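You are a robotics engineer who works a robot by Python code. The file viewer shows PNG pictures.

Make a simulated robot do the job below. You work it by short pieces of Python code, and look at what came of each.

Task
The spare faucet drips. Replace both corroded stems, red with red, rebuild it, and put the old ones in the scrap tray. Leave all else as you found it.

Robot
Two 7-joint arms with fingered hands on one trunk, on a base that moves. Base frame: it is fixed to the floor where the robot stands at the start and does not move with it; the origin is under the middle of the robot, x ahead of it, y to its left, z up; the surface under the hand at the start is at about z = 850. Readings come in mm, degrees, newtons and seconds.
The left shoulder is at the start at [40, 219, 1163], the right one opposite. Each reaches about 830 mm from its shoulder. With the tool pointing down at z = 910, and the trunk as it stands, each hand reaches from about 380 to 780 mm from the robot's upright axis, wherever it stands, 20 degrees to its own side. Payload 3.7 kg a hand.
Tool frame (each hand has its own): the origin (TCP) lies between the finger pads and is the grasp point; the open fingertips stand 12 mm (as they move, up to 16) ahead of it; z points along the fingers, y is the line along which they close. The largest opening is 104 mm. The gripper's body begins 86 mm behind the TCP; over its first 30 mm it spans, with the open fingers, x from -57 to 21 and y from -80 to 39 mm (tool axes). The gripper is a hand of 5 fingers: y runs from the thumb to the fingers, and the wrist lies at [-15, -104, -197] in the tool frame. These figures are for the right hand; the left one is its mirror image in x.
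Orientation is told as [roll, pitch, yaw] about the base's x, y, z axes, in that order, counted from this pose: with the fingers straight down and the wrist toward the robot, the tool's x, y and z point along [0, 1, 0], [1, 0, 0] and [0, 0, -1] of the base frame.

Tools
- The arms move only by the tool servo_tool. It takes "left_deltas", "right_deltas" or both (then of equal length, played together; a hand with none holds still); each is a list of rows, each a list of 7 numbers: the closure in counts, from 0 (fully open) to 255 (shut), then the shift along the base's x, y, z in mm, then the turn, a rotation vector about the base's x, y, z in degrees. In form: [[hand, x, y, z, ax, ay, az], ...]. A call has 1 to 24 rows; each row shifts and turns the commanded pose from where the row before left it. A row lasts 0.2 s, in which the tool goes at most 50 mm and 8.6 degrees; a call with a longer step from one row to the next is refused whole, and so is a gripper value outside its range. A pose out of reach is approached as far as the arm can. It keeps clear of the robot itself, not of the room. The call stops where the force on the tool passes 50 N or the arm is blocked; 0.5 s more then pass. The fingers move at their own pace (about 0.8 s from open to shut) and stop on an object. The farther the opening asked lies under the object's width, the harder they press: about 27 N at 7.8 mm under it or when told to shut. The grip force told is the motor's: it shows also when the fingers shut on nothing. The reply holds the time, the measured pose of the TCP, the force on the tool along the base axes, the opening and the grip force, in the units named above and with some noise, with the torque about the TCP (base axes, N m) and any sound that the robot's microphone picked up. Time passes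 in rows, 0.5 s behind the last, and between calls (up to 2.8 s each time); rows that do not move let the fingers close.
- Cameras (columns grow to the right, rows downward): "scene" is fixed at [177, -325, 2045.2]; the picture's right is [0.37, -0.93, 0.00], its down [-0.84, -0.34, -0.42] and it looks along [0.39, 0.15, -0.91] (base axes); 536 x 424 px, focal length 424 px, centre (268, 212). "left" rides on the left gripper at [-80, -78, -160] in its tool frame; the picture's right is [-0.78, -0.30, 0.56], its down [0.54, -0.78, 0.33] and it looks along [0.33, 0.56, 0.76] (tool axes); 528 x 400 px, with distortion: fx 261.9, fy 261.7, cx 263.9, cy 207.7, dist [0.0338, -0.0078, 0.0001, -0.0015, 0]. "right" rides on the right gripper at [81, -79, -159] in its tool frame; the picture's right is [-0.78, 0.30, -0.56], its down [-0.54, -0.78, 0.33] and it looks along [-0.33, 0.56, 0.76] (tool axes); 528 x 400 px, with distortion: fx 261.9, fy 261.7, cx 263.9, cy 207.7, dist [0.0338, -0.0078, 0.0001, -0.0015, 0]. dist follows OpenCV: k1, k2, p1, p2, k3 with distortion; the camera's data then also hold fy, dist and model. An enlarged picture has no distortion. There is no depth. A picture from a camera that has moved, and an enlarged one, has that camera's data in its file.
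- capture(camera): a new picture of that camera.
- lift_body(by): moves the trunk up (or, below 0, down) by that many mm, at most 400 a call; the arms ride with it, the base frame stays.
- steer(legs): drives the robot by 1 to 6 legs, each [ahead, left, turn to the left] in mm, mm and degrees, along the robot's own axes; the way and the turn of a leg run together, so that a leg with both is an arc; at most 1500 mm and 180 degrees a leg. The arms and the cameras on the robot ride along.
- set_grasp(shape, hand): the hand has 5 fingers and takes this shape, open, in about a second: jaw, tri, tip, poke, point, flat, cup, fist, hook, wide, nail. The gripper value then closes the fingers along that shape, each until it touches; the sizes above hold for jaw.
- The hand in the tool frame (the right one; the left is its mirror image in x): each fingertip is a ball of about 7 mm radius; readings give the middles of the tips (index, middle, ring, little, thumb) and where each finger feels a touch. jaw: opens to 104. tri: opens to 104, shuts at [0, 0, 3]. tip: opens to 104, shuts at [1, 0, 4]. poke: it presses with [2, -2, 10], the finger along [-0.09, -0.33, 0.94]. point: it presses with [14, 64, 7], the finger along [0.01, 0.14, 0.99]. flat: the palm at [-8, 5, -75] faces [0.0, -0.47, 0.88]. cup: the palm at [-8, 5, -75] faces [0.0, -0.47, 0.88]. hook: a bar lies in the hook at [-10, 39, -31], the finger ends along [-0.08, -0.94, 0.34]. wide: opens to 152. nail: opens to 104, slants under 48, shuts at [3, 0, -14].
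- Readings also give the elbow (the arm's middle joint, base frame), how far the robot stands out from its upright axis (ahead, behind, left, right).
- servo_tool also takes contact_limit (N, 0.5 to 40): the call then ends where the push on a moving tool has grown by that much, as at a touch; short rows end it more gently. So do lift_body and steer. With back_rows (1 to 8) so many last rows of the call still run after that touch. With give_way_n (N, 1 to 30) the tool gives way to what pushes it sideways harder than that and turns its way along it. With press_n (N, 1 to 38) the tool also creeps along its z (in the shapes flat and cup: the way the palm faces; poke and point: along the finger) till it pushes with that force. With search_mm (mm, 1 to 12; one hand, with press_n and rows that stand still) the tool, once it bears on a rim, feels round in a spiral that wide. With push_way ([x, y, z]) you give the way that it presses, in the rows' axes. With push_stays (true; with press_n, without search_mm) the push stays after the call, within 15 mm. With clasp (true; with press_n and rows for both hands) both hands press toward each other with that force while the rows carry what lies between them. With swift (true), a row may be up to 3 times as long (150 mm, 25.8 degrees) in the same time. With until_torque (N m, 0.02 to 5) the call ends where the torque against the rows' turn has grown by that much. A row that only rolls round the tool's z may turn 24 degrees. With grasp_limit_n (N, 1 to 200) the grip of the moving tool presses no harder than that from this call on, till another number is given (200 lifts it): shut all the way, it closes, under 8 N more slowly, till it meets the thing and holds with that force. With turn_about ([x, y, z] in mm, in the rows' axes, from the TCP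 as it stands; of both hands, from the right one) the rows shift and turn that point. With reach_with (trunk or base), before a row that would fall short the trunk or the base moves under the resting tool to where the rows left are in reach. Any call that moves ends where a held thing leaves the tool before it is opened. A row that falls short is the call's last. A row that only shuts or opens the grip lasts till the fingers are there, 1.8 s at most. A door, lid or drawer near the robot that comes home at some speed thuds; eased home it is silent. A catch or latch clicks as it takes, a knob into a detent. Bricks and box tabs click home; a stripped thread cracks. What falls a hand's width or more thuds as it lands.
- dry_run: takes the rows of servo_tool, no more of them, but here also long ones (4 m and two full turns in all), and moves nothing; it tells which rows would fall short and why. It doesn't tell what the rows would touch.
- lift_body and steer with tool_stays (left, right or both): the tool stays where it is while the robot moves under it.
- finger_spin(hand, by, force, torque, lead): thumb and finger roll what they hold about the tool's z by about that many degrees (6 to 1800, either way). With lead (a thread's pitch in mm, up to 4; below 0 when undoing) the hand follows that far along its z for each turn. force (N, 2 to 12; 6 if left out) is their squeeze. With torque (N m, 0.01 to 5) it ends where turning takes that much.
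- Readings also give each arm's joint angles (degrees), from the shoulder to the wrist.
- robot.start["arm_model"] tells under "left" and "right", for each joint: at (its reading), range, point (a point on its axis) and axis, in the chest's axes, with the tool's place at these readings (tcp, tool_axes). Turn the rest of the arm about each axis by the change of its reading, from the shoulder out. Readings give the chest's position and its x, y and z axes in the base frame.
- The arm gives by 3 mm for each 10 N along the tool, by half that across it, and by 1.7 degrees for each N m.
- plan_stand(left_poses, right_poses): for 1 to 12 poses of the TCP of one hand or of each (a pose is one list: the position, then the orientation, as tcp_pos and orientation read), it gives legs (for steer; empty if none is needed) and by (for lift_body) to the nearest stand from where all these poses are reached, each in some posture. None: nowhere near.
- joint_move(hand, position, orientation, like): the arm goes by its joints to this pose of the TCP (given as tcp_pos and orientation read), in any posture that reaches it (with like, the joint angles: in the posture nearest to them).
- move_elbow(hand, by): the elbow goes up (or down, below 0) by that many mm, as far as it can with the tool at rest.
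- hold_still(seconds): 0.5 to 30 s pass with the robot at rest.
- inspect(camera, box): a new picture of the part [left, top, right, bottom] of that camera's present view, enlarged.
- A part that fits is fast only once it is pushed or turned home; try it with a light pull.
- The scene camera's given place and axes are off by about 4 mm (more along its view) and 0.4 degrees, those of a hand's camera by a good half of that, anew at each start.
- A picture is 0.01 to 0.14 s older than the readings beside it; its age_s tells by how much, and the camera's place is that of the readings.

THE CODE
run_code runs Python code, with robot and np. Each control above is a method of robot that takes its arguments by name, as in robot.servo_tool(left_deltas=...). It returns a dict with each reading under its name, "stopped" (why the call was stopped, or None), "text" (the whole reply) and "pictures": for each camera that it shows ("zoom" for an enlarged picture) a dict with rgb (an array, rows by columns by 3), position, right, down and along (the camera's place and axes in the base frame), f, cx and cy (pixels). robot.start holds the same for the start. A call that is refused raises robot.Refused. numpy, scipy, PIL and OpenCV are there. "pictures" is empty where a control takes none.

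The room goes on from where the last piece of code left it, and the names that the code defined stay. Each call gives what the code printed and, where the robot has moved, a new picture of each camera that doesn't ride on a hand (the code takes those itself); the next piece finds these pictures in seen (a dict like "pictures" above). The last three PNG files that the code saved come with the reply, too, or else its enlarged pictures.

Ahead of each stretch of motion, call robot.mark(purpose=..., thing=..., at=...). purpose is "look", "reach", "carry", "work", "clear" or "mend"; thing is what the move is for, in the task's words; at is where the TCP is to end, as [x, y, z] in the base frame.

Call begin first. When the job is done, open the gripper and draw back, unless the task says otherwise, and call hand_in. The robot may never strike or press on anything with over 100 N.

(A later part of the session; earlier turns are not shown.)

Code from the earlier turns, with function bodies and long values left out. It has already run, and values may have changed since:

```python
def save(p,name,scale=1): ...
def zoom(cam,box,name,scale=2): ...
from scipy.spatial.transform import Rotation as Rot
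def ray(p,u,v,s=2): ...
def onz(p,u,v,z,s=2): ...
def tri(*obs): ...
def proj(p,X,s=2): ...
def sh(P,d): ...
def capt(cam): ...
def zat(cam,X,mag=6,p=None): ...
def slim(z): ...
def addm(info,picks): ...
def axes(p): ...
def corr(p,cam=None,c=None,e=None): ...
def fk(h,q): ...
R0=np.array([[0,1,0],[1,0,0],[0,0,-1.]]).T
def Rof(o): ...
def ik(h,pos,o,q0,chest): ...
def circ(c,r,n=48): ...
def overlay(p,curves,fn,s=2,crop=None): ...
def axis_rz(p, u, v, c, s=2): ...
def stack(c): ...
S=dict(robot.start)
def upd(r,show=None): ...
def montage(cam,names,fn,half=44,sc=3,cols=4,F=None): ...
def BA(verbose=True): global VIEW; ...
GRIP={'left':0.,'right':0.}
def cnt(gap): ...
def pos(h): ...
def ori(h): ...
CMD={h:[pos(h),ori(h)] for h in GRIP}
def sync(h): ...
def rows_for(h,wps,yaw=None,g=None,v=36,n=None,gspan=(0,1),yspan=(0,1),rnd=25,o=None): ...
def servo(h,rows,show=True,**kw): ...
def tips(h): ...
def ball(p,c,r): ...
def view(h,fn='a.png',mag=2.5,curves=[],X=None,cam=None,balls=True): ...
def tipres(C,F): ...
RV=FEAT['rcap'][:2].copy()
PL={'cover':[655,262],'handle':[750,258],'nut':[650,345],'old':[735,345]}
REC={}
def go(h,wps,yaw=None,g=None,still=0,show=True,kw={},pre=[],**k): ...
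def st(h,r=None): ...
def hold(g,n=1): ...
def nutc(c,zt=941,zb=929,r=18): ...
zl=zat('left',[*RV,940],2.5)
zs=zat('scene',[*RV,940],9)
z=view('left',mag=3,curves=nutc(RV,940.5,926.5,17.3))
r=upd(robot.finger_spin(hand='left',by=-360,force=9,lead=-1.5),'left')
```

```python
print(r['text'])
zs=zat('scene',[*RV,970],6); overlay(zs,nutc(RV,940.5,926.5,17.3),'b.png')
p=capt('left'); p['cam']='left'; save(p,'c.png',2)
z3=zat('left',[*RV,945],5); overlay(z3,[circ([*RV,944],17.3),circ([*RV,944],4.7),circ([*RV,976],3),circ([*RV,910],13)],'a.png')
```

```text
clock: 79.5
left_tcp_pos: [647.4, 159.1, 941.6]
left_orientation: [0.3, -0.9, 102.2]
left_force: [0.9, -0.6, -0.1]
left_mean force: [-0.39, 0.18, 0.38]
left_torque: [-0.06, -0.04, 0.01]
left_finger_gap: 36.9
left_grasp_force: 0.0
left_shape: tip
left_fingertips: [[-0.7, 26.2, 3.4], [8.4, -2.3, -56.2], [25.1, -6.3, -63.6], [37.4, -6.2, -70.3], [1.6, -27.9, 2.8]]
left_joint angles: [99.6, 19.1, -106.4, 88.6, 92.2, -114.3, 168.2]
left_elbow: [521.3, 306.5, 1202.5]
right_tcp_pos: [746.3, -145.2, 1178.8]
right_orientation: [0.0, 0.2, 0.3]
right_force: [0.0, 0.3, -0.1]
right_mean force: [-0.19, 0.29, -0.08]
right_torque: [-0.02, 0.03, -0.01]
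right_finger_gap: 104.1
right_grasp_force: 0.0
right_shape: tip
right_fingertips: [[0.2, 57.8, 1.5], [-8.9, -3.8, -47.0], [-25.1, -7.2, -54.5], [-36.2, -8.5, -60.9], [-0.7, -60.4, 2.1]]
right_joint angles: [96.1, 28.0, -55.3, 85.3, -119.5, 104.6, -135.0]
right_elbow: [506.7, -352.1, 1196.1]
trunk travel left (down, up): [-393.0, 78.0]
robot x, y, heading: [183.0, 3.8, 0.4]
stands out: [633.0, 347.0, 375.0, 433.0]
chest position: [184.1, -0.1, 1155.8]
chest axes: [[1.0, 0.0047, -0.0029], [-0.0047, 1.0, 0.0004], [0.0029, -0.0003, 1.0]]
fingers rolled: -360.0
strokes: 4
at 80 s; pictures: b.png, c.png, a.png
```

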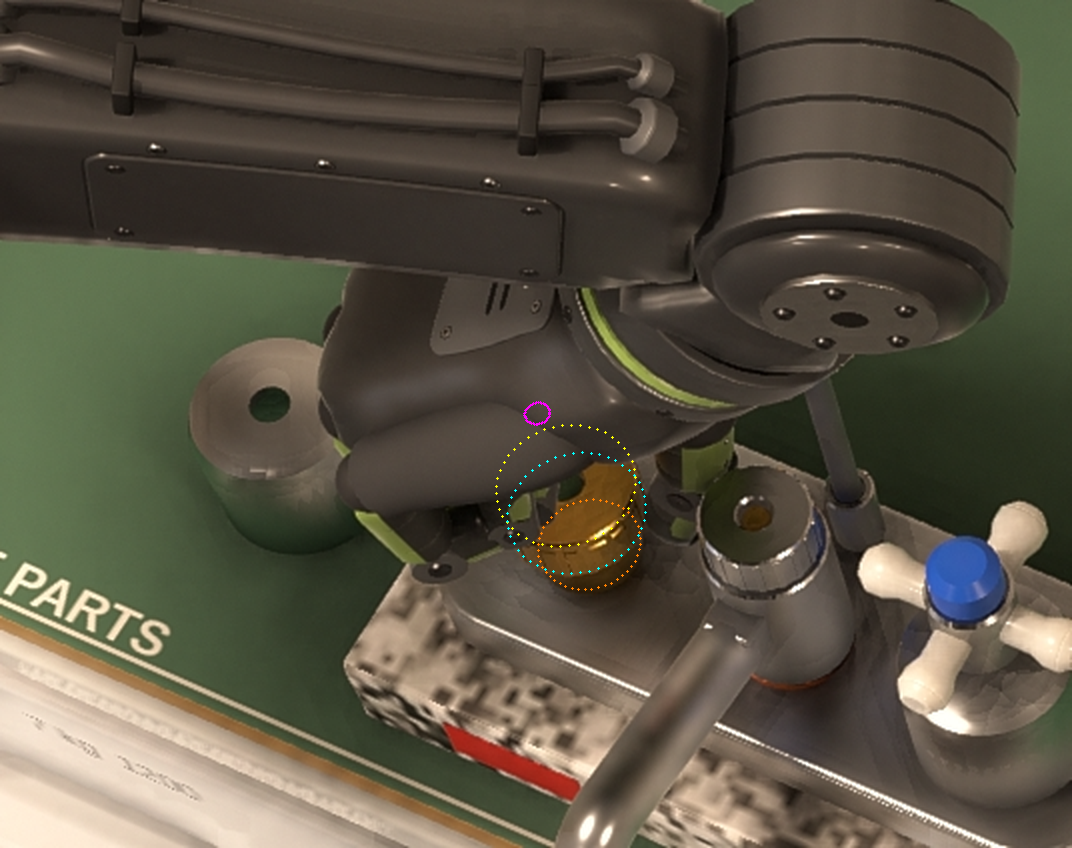

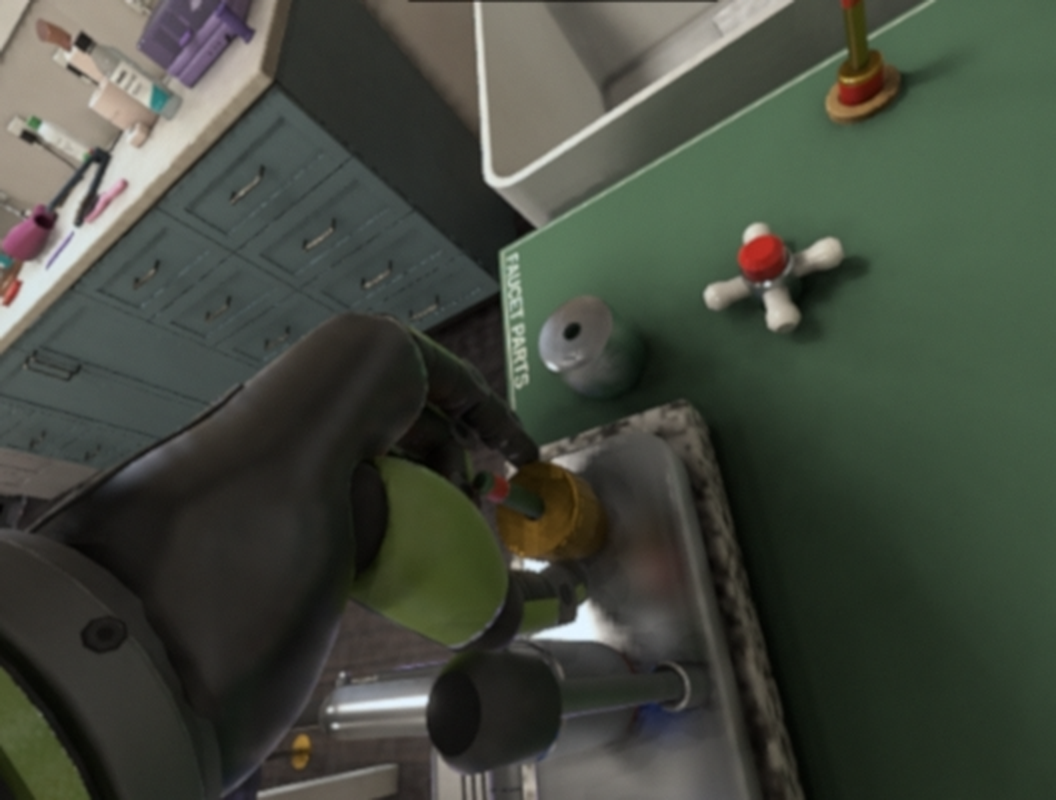

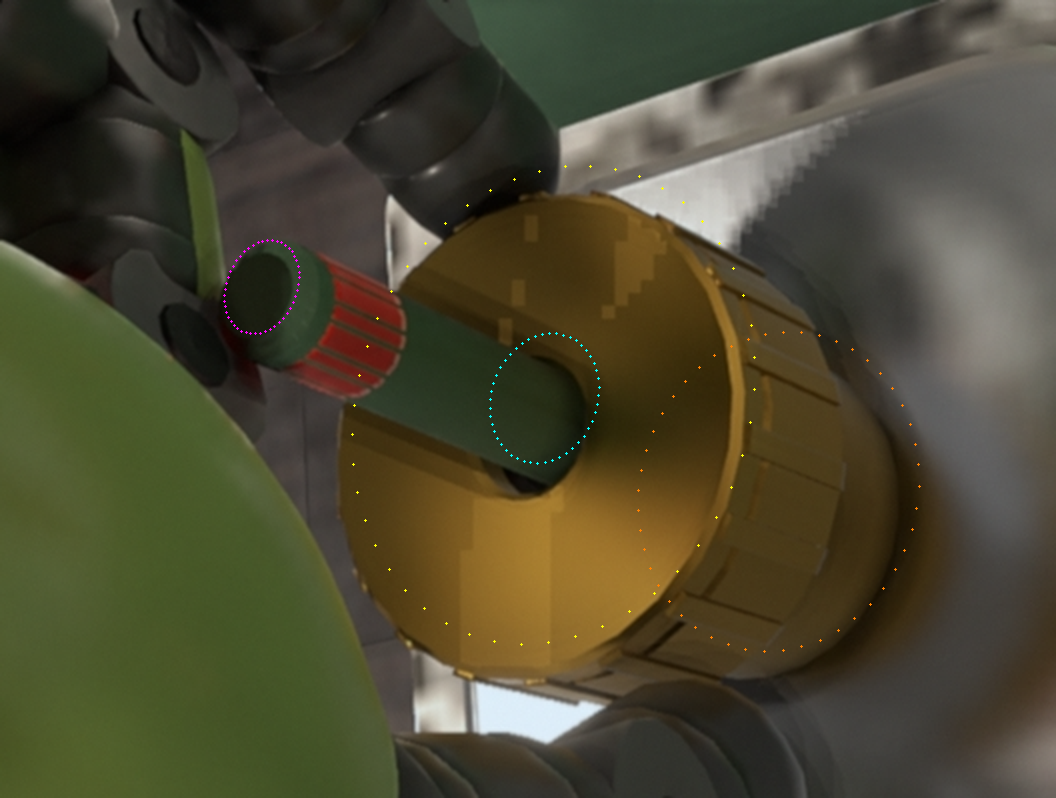

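```python
def ease(N):
    k=np.arange(N)+.5; w=np.minimum(1,np.minimum(k,N-k)/1.5); return w/w.sum()
def roll_rows(h,dyaw,g,d=(0,0,0),step=15):
    N=2
    while abs(dyaw)*ease(N).max()>step: N+=1
    return [[float(g)]+[float(x*w) for x in d]+[0,0,float(dyaw*w)] for w in ease(N)]
def play(h,rows,show=True,**kw):
    r=servo(h,rows,show=show,**kw)
    if r['stopped']: sync(h); print('STOP',r['stopped'])
    else:
        a=np.array(rows); R=Rof(CMD[h][1])
        for row in a: R=Rot.from_rotvec(np.radians(row[4:])).as_matrix()@R
        CMD[h]=[CMD[h][0]+a[:,1:4].sum(0),Rot.from_matrix(R@R0.T).as_euler('xyz',degrees=True)]
    return r
GRIP['left']=cnt(37); CMD['left']=[np.array([646.4,160.0,941.0]),np.array([0.25,-0.6,102.2])]
fix=np.degrees(Rot.from_matrix(Rof([0,0,96])@Rof(CMD['left'][1]).T).as_rotvec())
rows=[[cnt(42),0.3,0.8,0]+[float(x) for x in fix]]+roll_rows('left',-126,cnt(44),step=18)
print(robot.dry_run(left_deltas=rows)['text'])
r=play('left',rows); print(CMD['left'],S['left_joint angles'])
z2=view('left',mag=3,curves=nutc(RV,942.5,928.5,17.3))
```

```text
every row is in reach
left fingertips at the last pose, as now bent (base frame): [[670.0, 147.0, 938.0], [649.0, 169.0, 998.0], [655.0, 185.0, 1005.0], [661.0, 196.0, 1011.0], [624.0, 175.0, 939.0]]
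left t 82.0 pos [647.8, 159.4, 941.1] ori [-0.3, -0.4, -30.3] F [-0.4, 0.5, -0.5]  T [-0.03, 0.0, -0.01] gap 43.0 grip 0.1
[array([646.7, 160.8, 941. ]), array([  0.,   0., -30.])] [115.2, 52.0, -124.4, 119.6, 68.2, -40.9, 48.3]
at 82 s; pictures: scene, a.png
```

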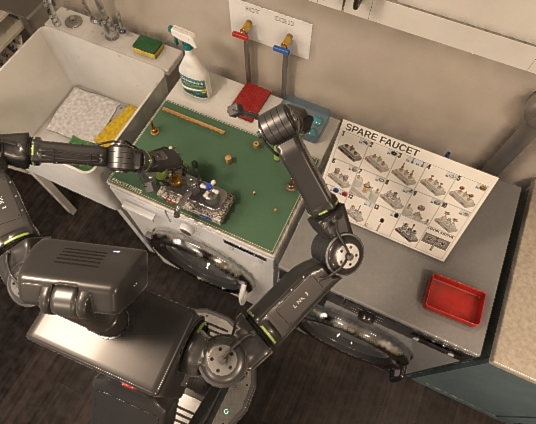

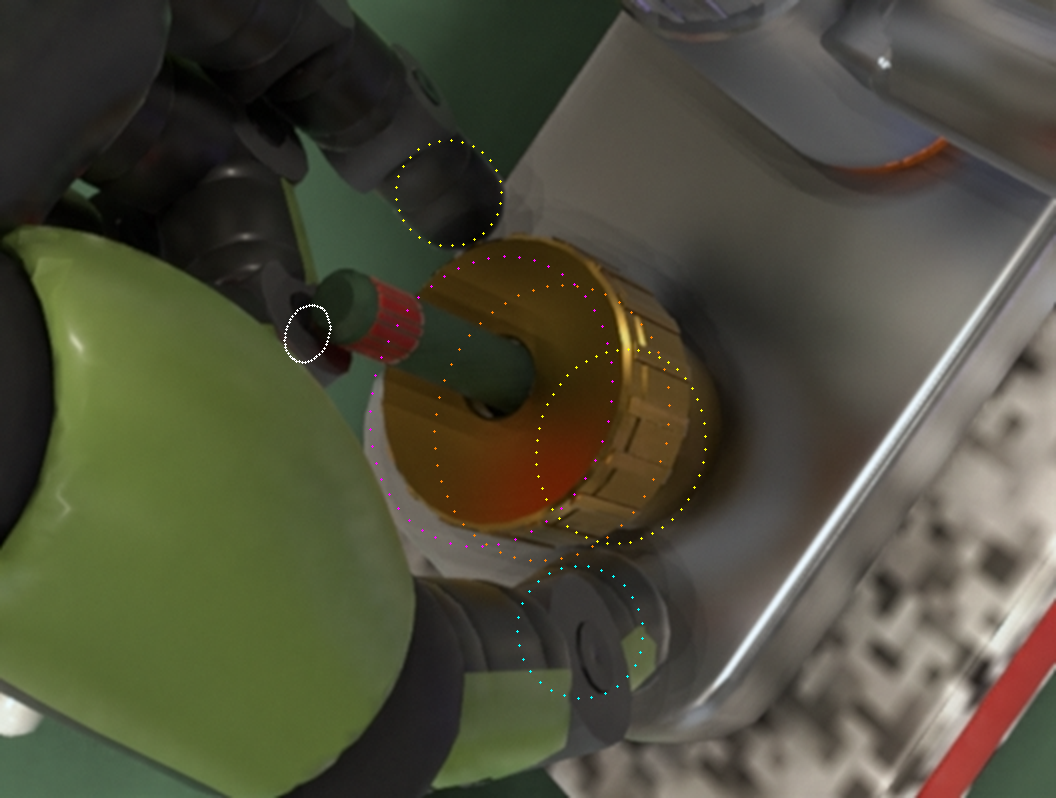

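```python
GN=cnt(22)
r=play('left',[[cnt(36),-0.7,-0.6,0,0,0,0],[GN,0,0,0,0,0,0]],grasp_limit_n=12)
r=play('left',roll_rows('left',90,GN,d=(0,0,2.5),step=14)+hold(GN,2))
z2=view('left',mag=3,curves=nutc(RV,942.5,928.5,17.3))
```

```text
left t 83.5 pos [646.3, 159.4, 941.2] ori [-0.3, -0.4, -30.0] F [0.7, 0.6, -0.4]  T [0.0, -0.02, 0.03] gap 33.2 grip 11.9
   | left_touch: [[-0.6, 17.4, 2.5], -, -, -, [0.0, -17.7, 2.0]]
left t 85.6 pos [646.0, 159.9, 943.7] ori [0.0, 0.0, 59.8] F [0.3, 0.3, -3.5] ('mean', [-0.46, 0.34, -3.66]) T [-0.02, -0.03, -0.01] gap 32.5 grip 12.0
   | left_touch: [[-0.8, 18.6, 4.2], -, -, -, [0.9, -17.8, 2.5]]
at 86 s; pictures: scene, a.png
```

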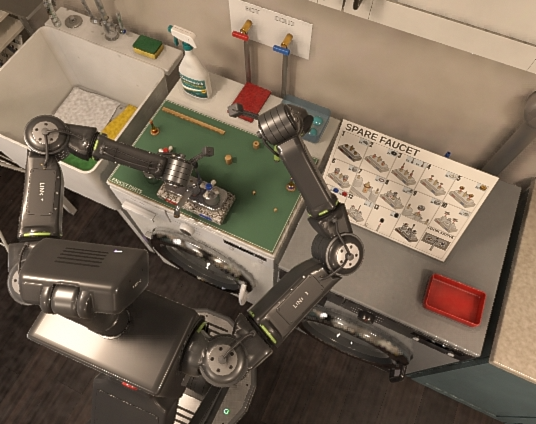

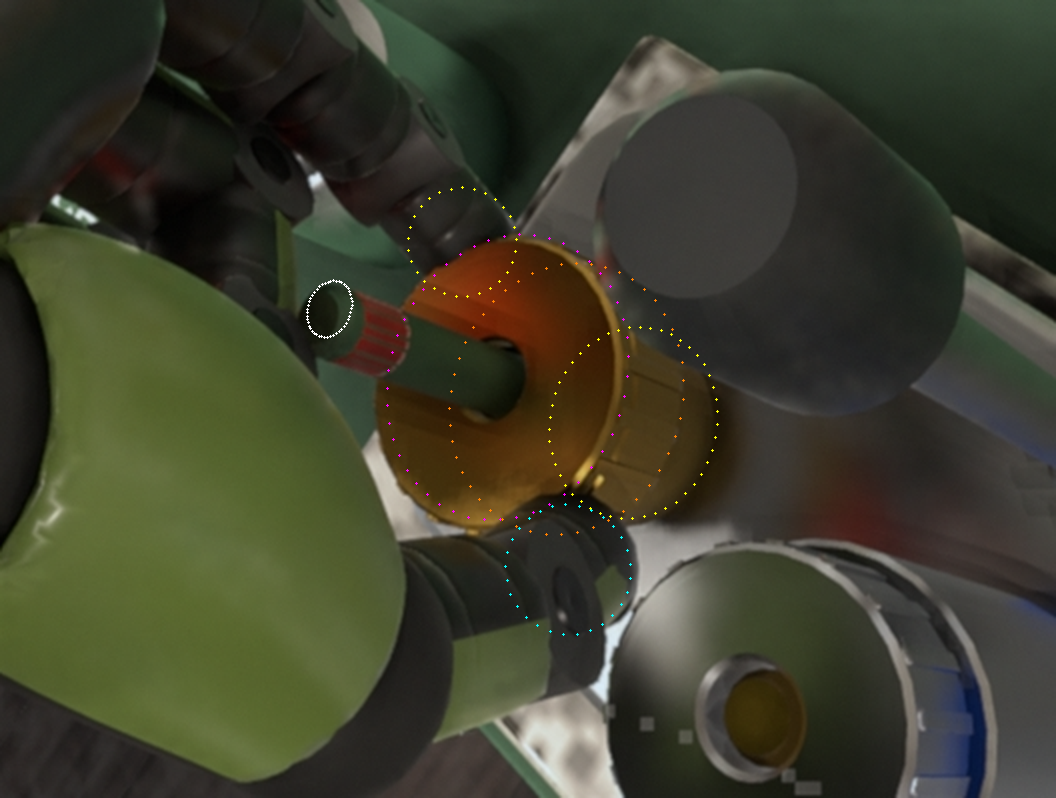

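```python
NST={'left':5,'right':0}
def undo(h,n,back=-90):
    for i in range(n):
        r=play(h,hold(cnt(43))+roll_rows(h,back,cnt(43),d=(0,0,-2.0),step=19)+hold(GN),show=False)
        if r['stopped']: return False
        r=play(h,roll_rows(h,-back,GN,d=(0,0,2.5),step=15)+hold(GN,2),show=False); NST[h]+=1
        f=r.get(h+'_mean force'); print(NST[h],S[h+'_tcp_pos'],f,S[h+'_finger_gap'],r.get(h+'_touch'),[l for l in r['text'].split('\n') if 'sound' in l or 'hear' in l])
        if r['stopped']: return False
        if f[2]>-1.6: return True
    return False
print(undo('left',4))
z2=view('left',mag=3,curves=nutc(RV,944.5,930.5,17.3))
```

```text
6 [646.5, 160.7, 943.6] [0.03, 0.32, -3.35] 28.2 [[0.5, 16.9, 4.2], None, None, None, [0.2, -18.0, 3.6]] []
7 [646.2, 159.8, 944.0] [-1.15, -0.15, -1.67] 29.7 [[0.2, 17.4, 4.2], None, None, None, [-0.2, -18.5, 2.8]] []
8 [646.2, 160.2, 944.7] [-2.16, 2.21, -2.35] 30.1 [[0.3, 17.0, 4.3], None, None, None, [0.4, -17.8, 2.5]] []
9 [645.6, 159.4, 945.6] [-1.02, 1.03, -2.56] 28.6 [[1.4, 17.2, 4.4], None, None, None, [1.6, -17.6, 3.1]] []
False
at 110 s; pictures: scene, a.png
```

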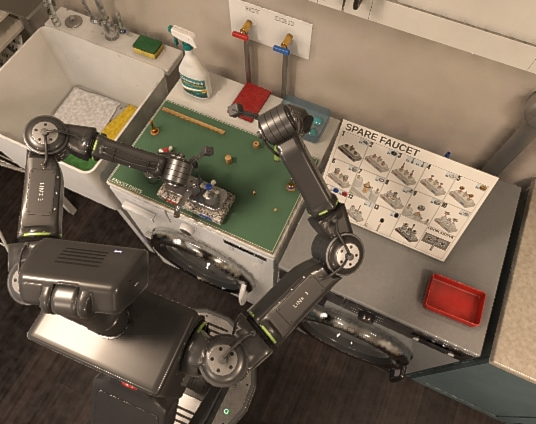

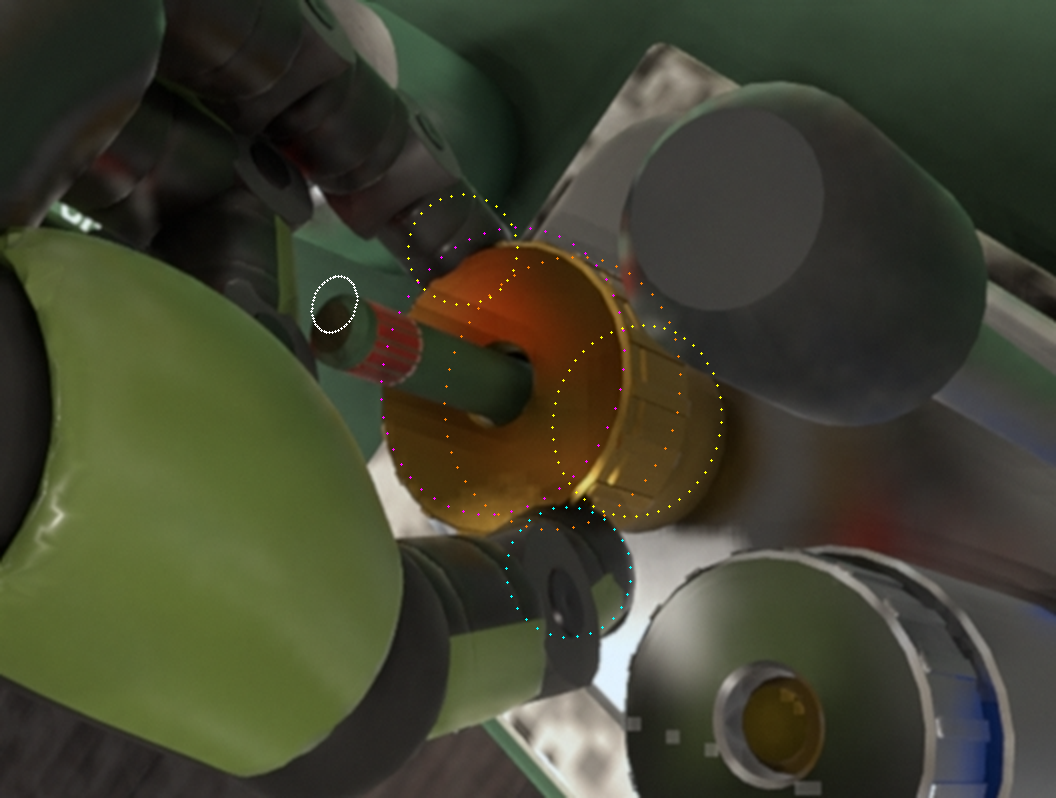

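```python
r=go('left',[CMD['left'][0]+[-0.3,0.3,6]],n=4,still=2,kw=dict(contact_limit=6))
z3=view('left',mag=3,curves=nutc(RV,944.5,930.5,17.3))
```

```text
left t 111.5 pos [645.6, 159.8, 948.6] ori [-0.1, -0.1, 59.8] F [-3.8, 0.2, 3.7]  T [0.04, 0.03, -0.01] gap 27.6 grip 11.6
   | left_touch: [[0.2, 17.2, 5.7], -, -, -, [0.2, -17.1, 4.3]]
   | stopped in row 4 (left hand): the force on the tool changed by as much as was asked; the commanded pose now lies on the row's line, as far along as the tool got
at 112 s; pictures: scene, a.png
```

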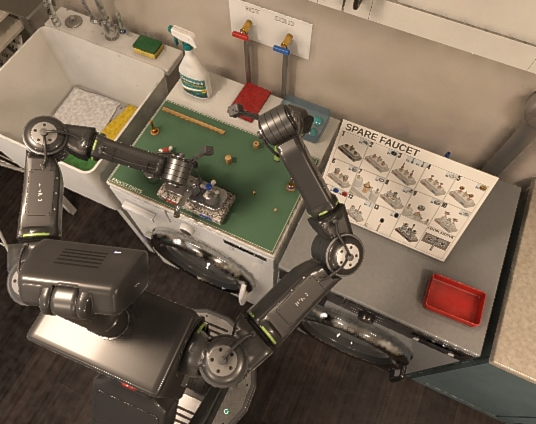

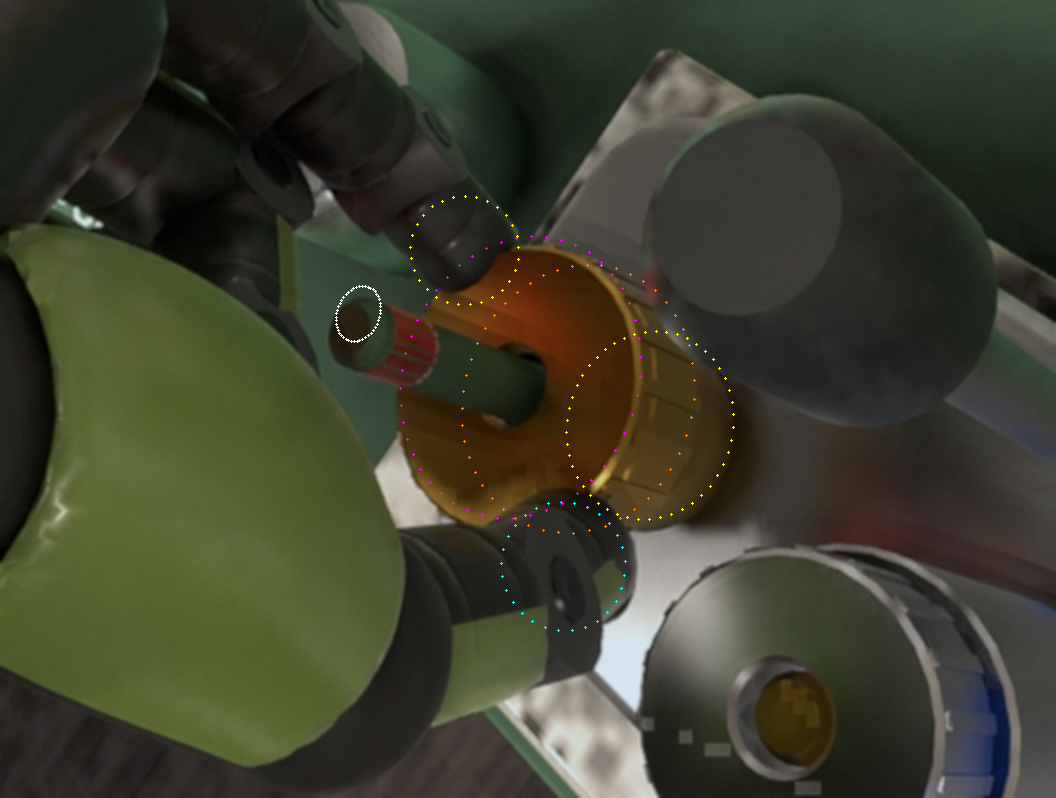

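```python
print(CMD['left'])
c=CMD['left'][0]
r=play('left',hold(cnt(43))+roll_rows('left',-90,cnt(43),d=(646.0-c[0],160.2-c[1],941.0-c[2]),step=19))
zs2=zat('scene',[*RV,940],9); overlay(zs2,nutc(RV,940.5,926.5,17.3),'b.png')
z4=view('left',mag=3,curves=nutc(RV,942.5,928.5,17.3))
```

```text
[array([645.8, 160.4, 948.6]), array([ 0.,  0., 60.])]
left t 115.0 pos [646.9, 160.3, 937.4] ori [-0.1, -0.4, -29.9] F [-0.5, -0.4, 0.3]  T [0.02, 0.0, -0.03] gap 42.0 grip 0.0
at 115 s; pictures: scene, b.png, a.png
```

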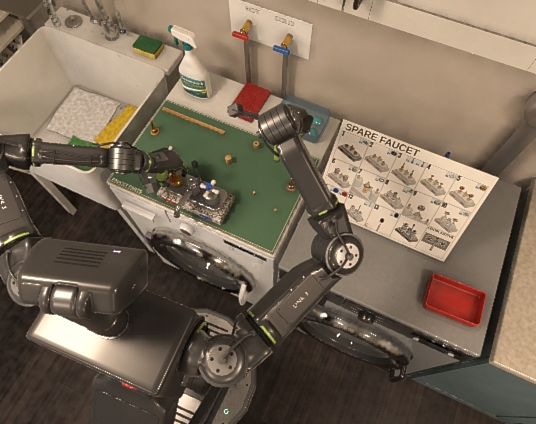

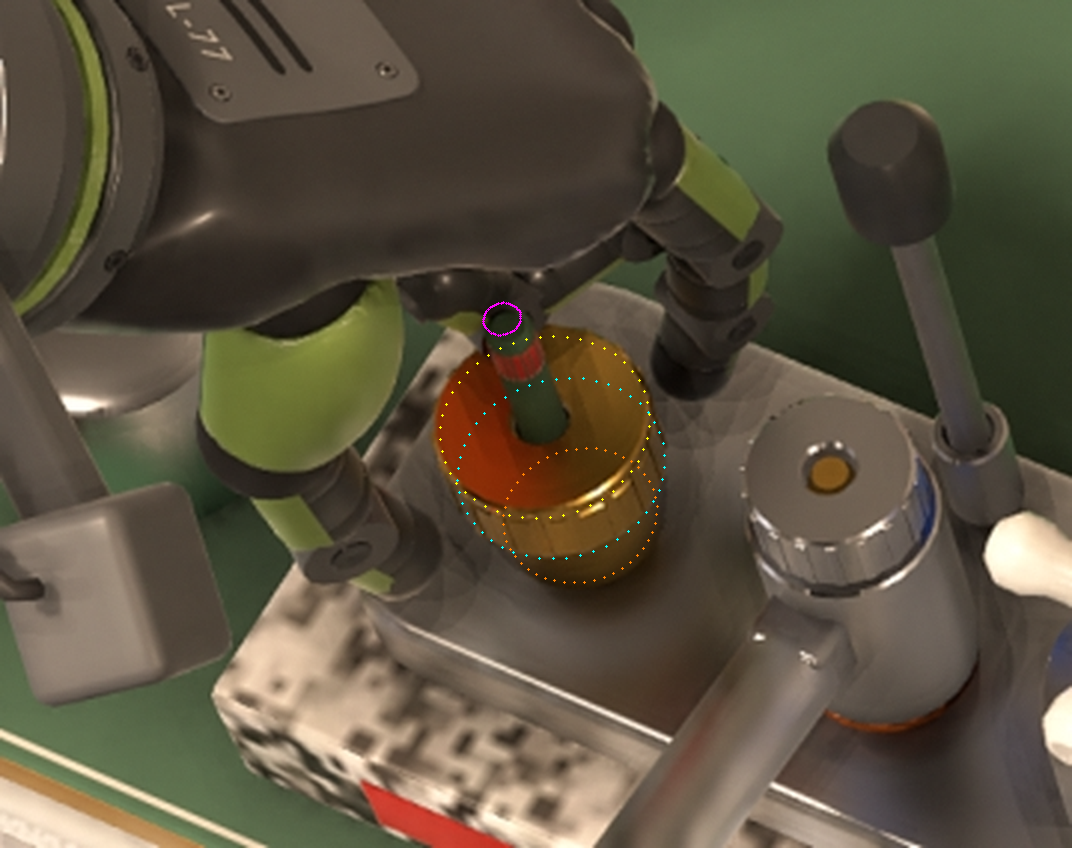

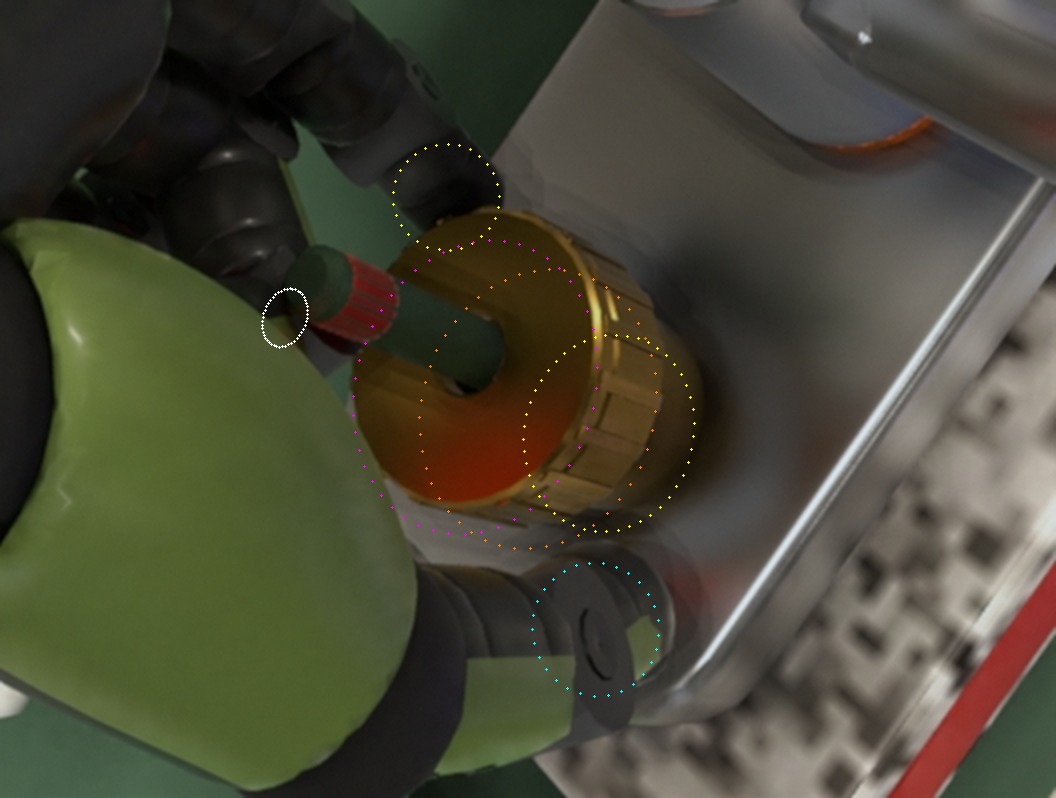

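```python
CMD['left'][0]=np.array([646.0,160.2,937.6])
def stroke(h,turn,dz,pre=[],step=15,**kw):
    r=play(h,pre+roll_rows(h,turn,GN,d=(0,0,dz),step=step)+hold(GN,2),show=False,**kw); NST[h]+=1
    f=r.get(h+'_mean force'); print(NST[h],S[h+'_tcp_pos'],S[h+'_orientation'][2],f,S[h+'_torque'],S[h+'_finger_gap'],r.get(h+'_touch'),[l for l in r['text'].split('\n') if not l.startswith(('clock','left','right','trunk','robot x','stands','chest'))])
    return r,f
def undo(h,n,back=-90,first=True):
    for i in range(n):
        if i or first:
            r=play(h,hold(cnt(43))+roll_rows(h,back,cnt(43),d=(0,0,-2.1),step=19)+hold(GN),show=False)
            if r['stopped']: return False
        r,f=stroke(h,-back,2.45)
        if r['stopped']: return False
        if f[2]>-1.5: return True
    return False
r=play('left',[[cnt(36),0,-0.5,1.0,0,0,0],[GN,0,0,0,0,0,0]])
print(undo('left',4,first=False))
z2=view('left',mag=3,curves=nutc(RV,944.5,930.5,17.3))
```

```text
left t 116.4 pos [646.8, 161.0, 939.7] ori [-0.1, -0.4, -29.7] F [0.8, -0.4, 0.9]  T [0.0, 0.01, 0.01] gap 34.0 grip 12.0
   | left_touch: [[-0.9, 18.0, 3.2], -, -, -, [-1.3, -16.6, 1.9]]
10 [645.3, 160.6, 941.2] 59.9 [-0.41, 0.15, -3.31] [0.03, 0.0, -0.07] 33.1 [[-1.4, 17.8, 3.8], None, None, None, [-0.9, -17.0, 2.6]] []
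11 [646.1, 159.6, 939.9] 59.9 [-0.41, 1.17, -3.04] [0.0, -0.02, -0.04] 29.8 [[-0.4, 17.3, 4.6], None, None, None, [-0.2, -18.3, 3.6]] []
12 [645.5, 159.6, 941.4] 60.0 [0.38, 2.17, -0.79] [0.07, 0.02, -0.03] 28.6 [[-0.9, 18.1, 3.3], None, None, None, [-1.1, -17.0, 2.2]] []
True
at 131 s; pictures: scene, a.png
```

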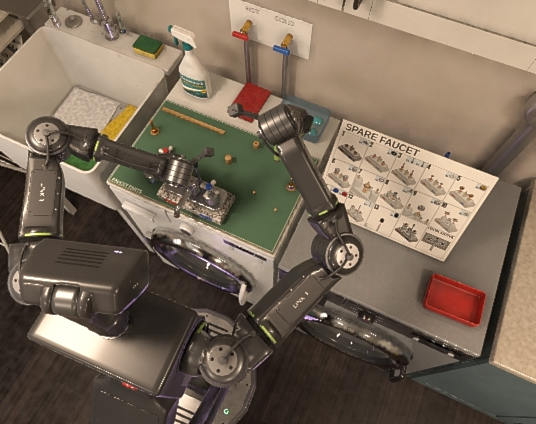

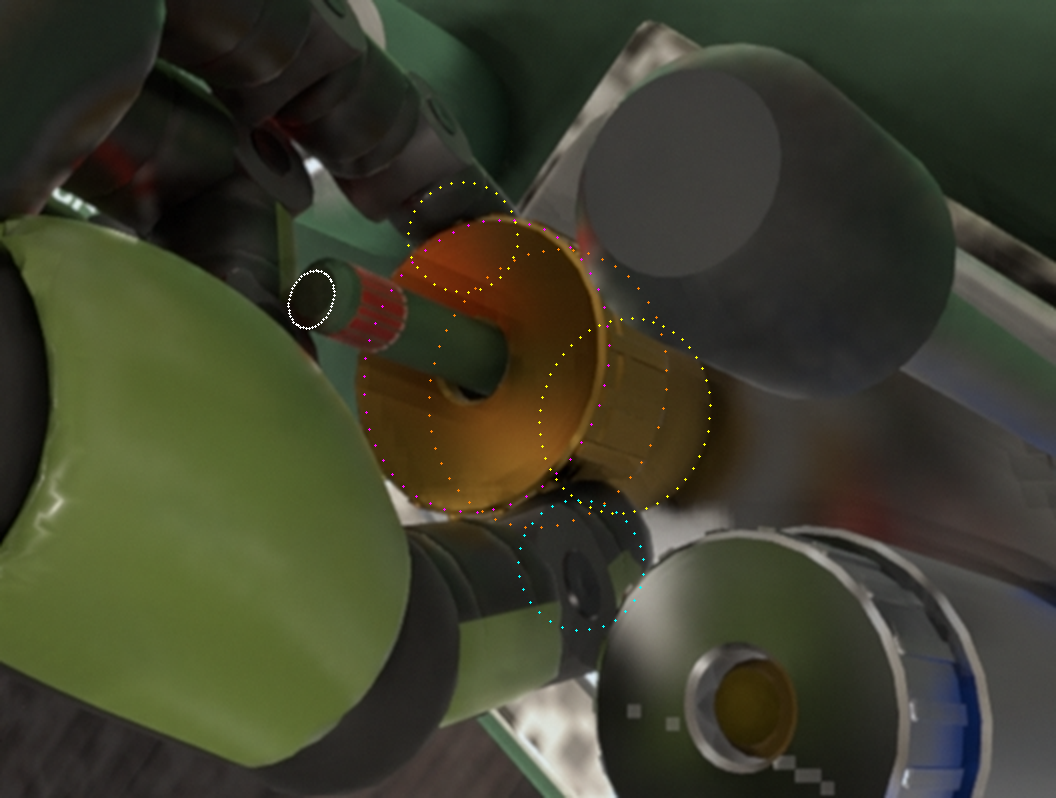

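```python
REC['L_nut_on']=dict(cmd=CMD['left'][0].copy(),meas=pos('left'),pic=z2)
robot.mark(purpose='carry',thing='nut of the red valve',at=[*PL['nut'],872])
r=go('left',[CMD['left'][0]+[0.4,0.9,20]],n=6,kw=dict(contact_limit=6))
z=view('left',mag=3,curves=[circ([*RV,976],3),circ([*RV,910],13)])
```

```text
left t 132.1 pos [646.9, 158.1, 942.3] ori [-0.1, -0.2, 59.9] F [1.8, 1.4, -2.1]  T [0.0, 0.03, -0.01] gap 29.2 grip 12.0
   | left_touch: [[0.1, 17.8, 4.2], -, -, -, [-1.8, -17.4, 3.0]]
   | stopped in row 4 (left hand): the force on the tool changed by as much as was asked; the commanded pose now lies on the row's line, as far along as the tool got
at 132 s; pictures: scene, a.png
```

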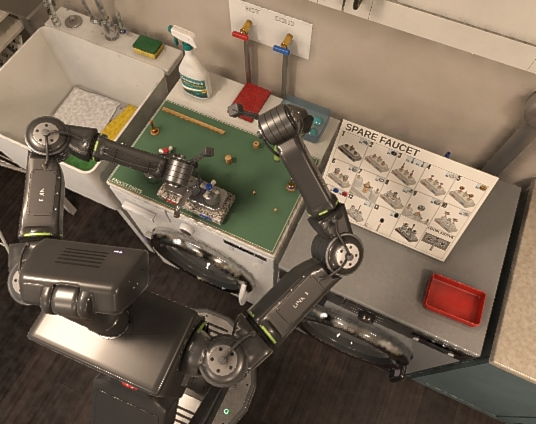

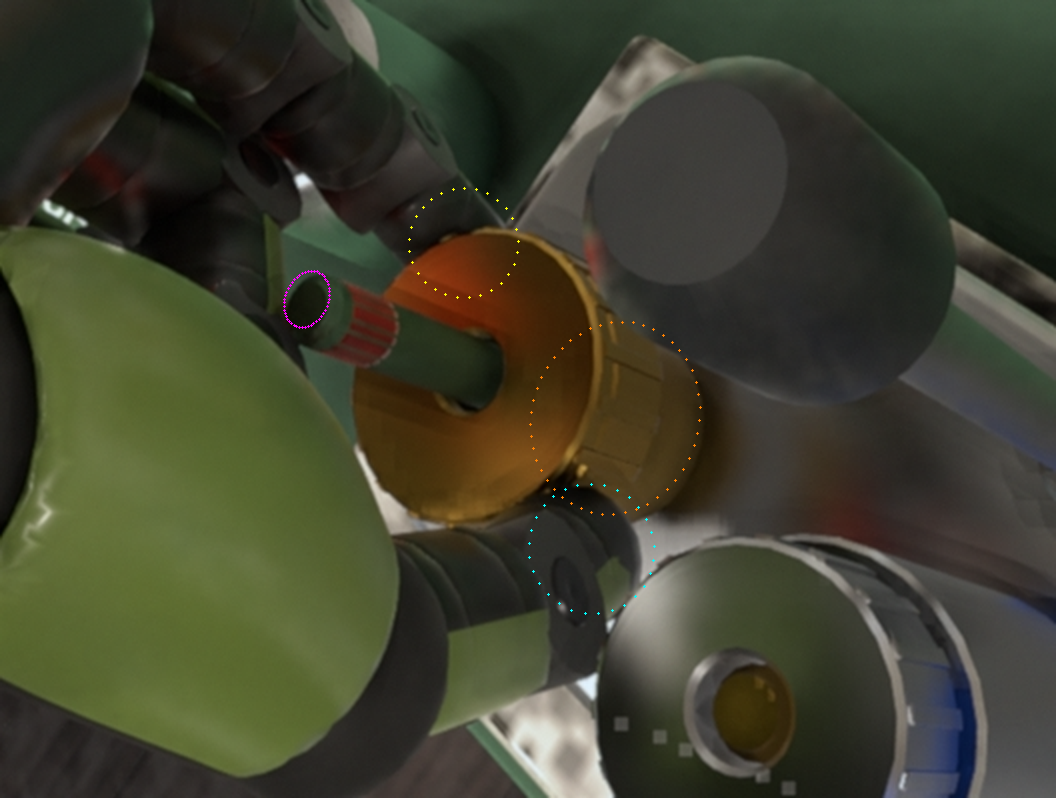

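```python
robot.mark(purpose='work',thing='nut of the red valve (undo)',at=[646,160,944])
print(CMD['left'])
def undo(h,n,back=-100,first=True,up=3.8,net=0.4):
    for i in range(n):
        if i or first:
            r=play(h,hold(cnt(43))+roll_rows(h,back,cnt(43),d=(0,0,net-up),step=20)+hold(GN),show=False)
            if r['stopped']: return False
        z0=pos(h)[2]; r,f=stroke(h,-back,up); print('    rose',round(pos(h)[2]-z0,1))
        if r['stopped']: return False
        if f[2]>-1.5: return True
    return False
r=play('left',hold(cnt(43))+roll_rows('left',-95,cnt(43),d=(0,0.3,-2.0),step=20)+hold(GN))
print(undo('left',3,first=False))
z2=view('left',mag=3,curves=nutc(RV,946,932,17.3))
```

```text
[array([646. , 159.7, 942.2]), array([ 0.,  0., 60.])]
left t 136.0 pos [645.5, 160.3, 940.3] ori [-0.3, -0.3, -34.7] F [2.1, 0.1, -0.2]  T [-0.01, 0.01, 0.01] gap 30.6 grip 11.8
   | left_touch: [[-0.1, 18.4, 4.4], -, -, -, [-0.5, -16.5, 3.0]]
13 [647.2, 159.4, 943.7] 65.3 [-0.53, 0.11, -0.7] [0.01, -0.04, 0.0] 30.1 [[-0.9, 17.7, 3.9], None, None, None, [0.8, -17.4, 2.6]] []
    rose 3.4
True
at 139 s; pictures: scene, a.png
```

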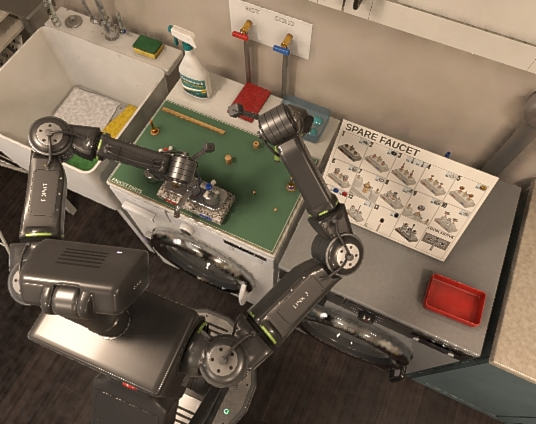

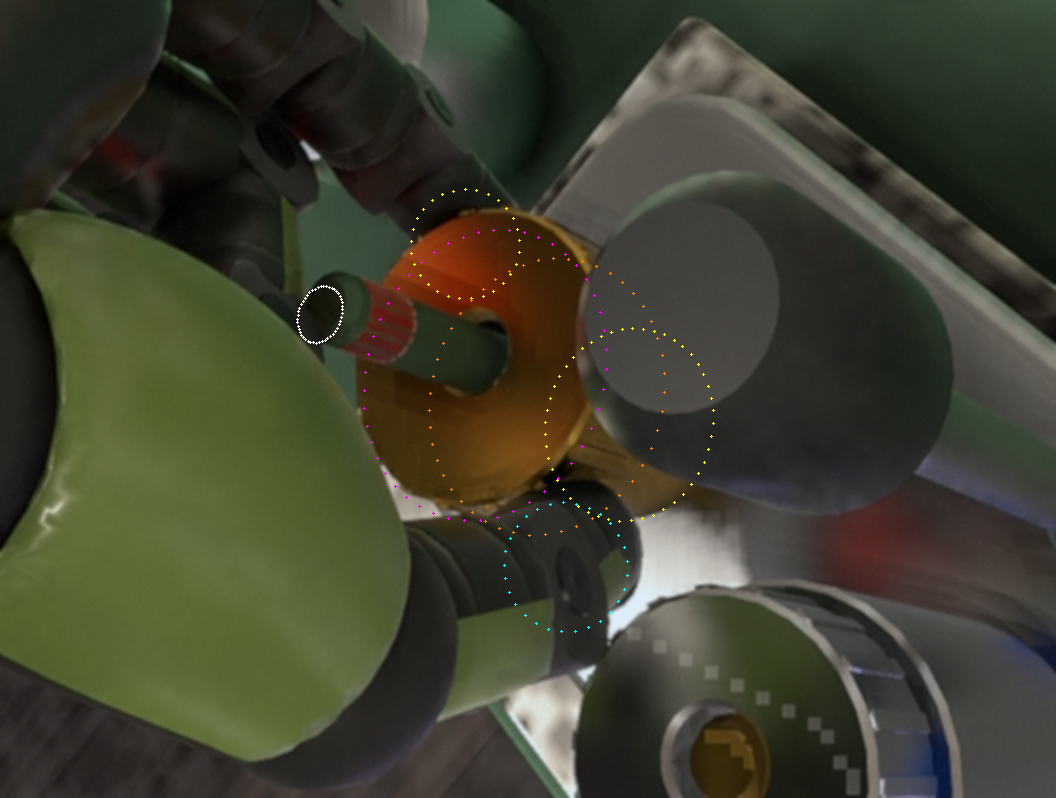

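```python
REC['L_nut_on']=dict(cmd=CMD['left'][0].copy(),meas=pos('left'),pic=z2)
robot.mark(purpose='carry',thing='nut of the red valve',at=[*PL['nut'],872])
r=go('left',[CMD['left'][0]+[-0.2,0.3,22]],n=6,kw=dict(contact_limit=7))
z=view('left',mag=3,curves=[circ([*RV,976],3),circ([*RV,910],13)])
```

```text
left t 140.6 pos [645.4, 160.4, 967.0] ori [0.0, -0.1, 65.2] F [0.1, -0.3, -0.1]  T [0.01, -0.04, 0.03] gap 30.1 grip 11.9
   | left_touch: [[-0.2, 17.8, 3.7], -, -, -, [0.4, -17.1, 2.4]]
   err [-0.4  0.1  1. ] [ 0.  -0.1  0.2]
at 141 s; pictures: scene, a.png
```

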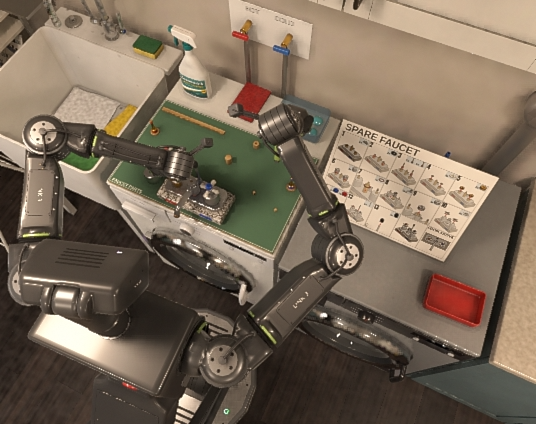

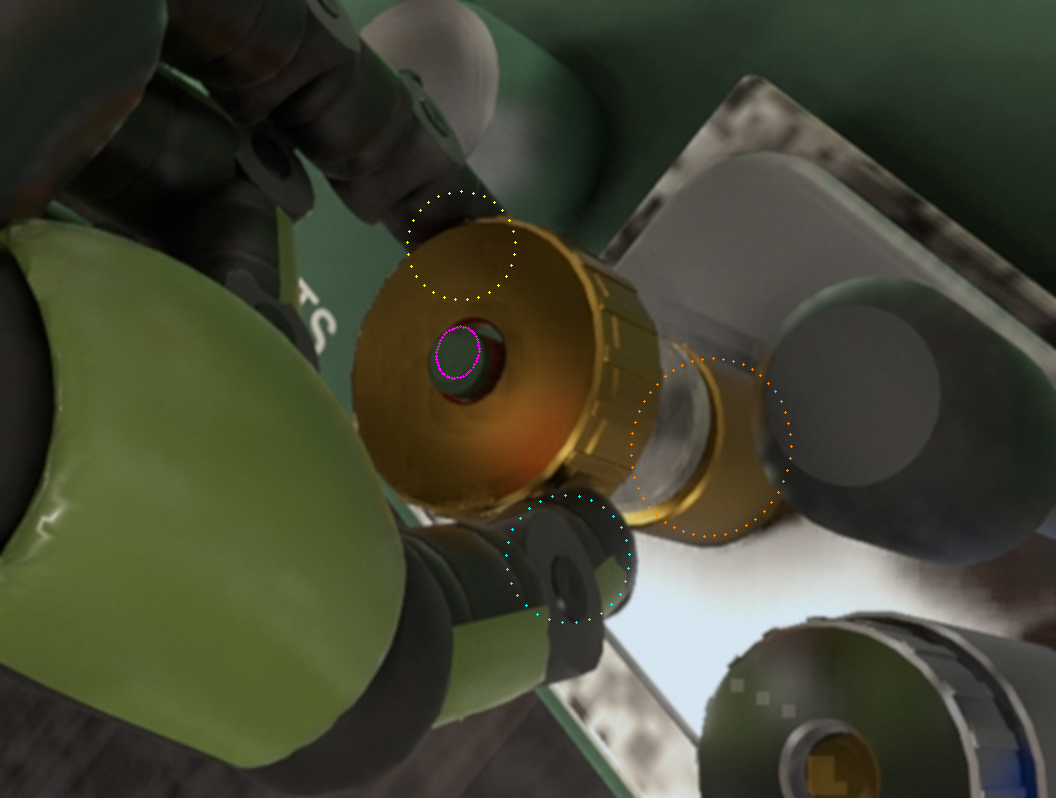

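```python
x,y=PL['nut']; c=CMD['left'][0]
r=go('left',[[c[0],c[1],1015],[x,y,1000],[x,y,880]],yaw=41.5,yspan=(0.1,0.8),rnd=28)
r=go('left',[[x,y,862]],n=9,kw=dict(contact_limit=3))
z=view('left','b.png',mag=3)
zs=zat('scene',[*RV,940],9); overlay(zs,[circ([*RV,976],3),circ([*RV,910],13.5),circ([*RV,934],13.5),circ([*RV,937],12)],'a.png')
```

```text
left t 143.8 pos [651.3, 344.4, 881.1] ori [-0.2, -0.2, 41.7] F [0.1, -0.3, 0.2]  T [-0.03, 0.03, 0.0] gap 30.0 grip 12.3
   | left_touch: [[-0.1, 18.4, 3.8], -, -, -, [0.6, -16.4, 4.1]]
   err [ 1.3 -0.6  1.1] [-0.2 -0.2  0.2]
left t 145.5 pos [650.9, 345.2, 874.1] ori [-0.3, -0.2, 41.5] F [-0.5, -0.4, 1.3]  T [0.0, 0.0, -0.02] gap 29.6 grip 12.0
   | left_touch: [[-1.2, 17.4, 5.7], -, -, -, [0.5, -18.2, 2.9]]
   | stopped in row 6 (left hand): the force on the tool changed by as much as was asked; the commanded pose now lies on the row's line, as far along as the tool got
at 146 s; pictures: scene, b.png, a.png
```

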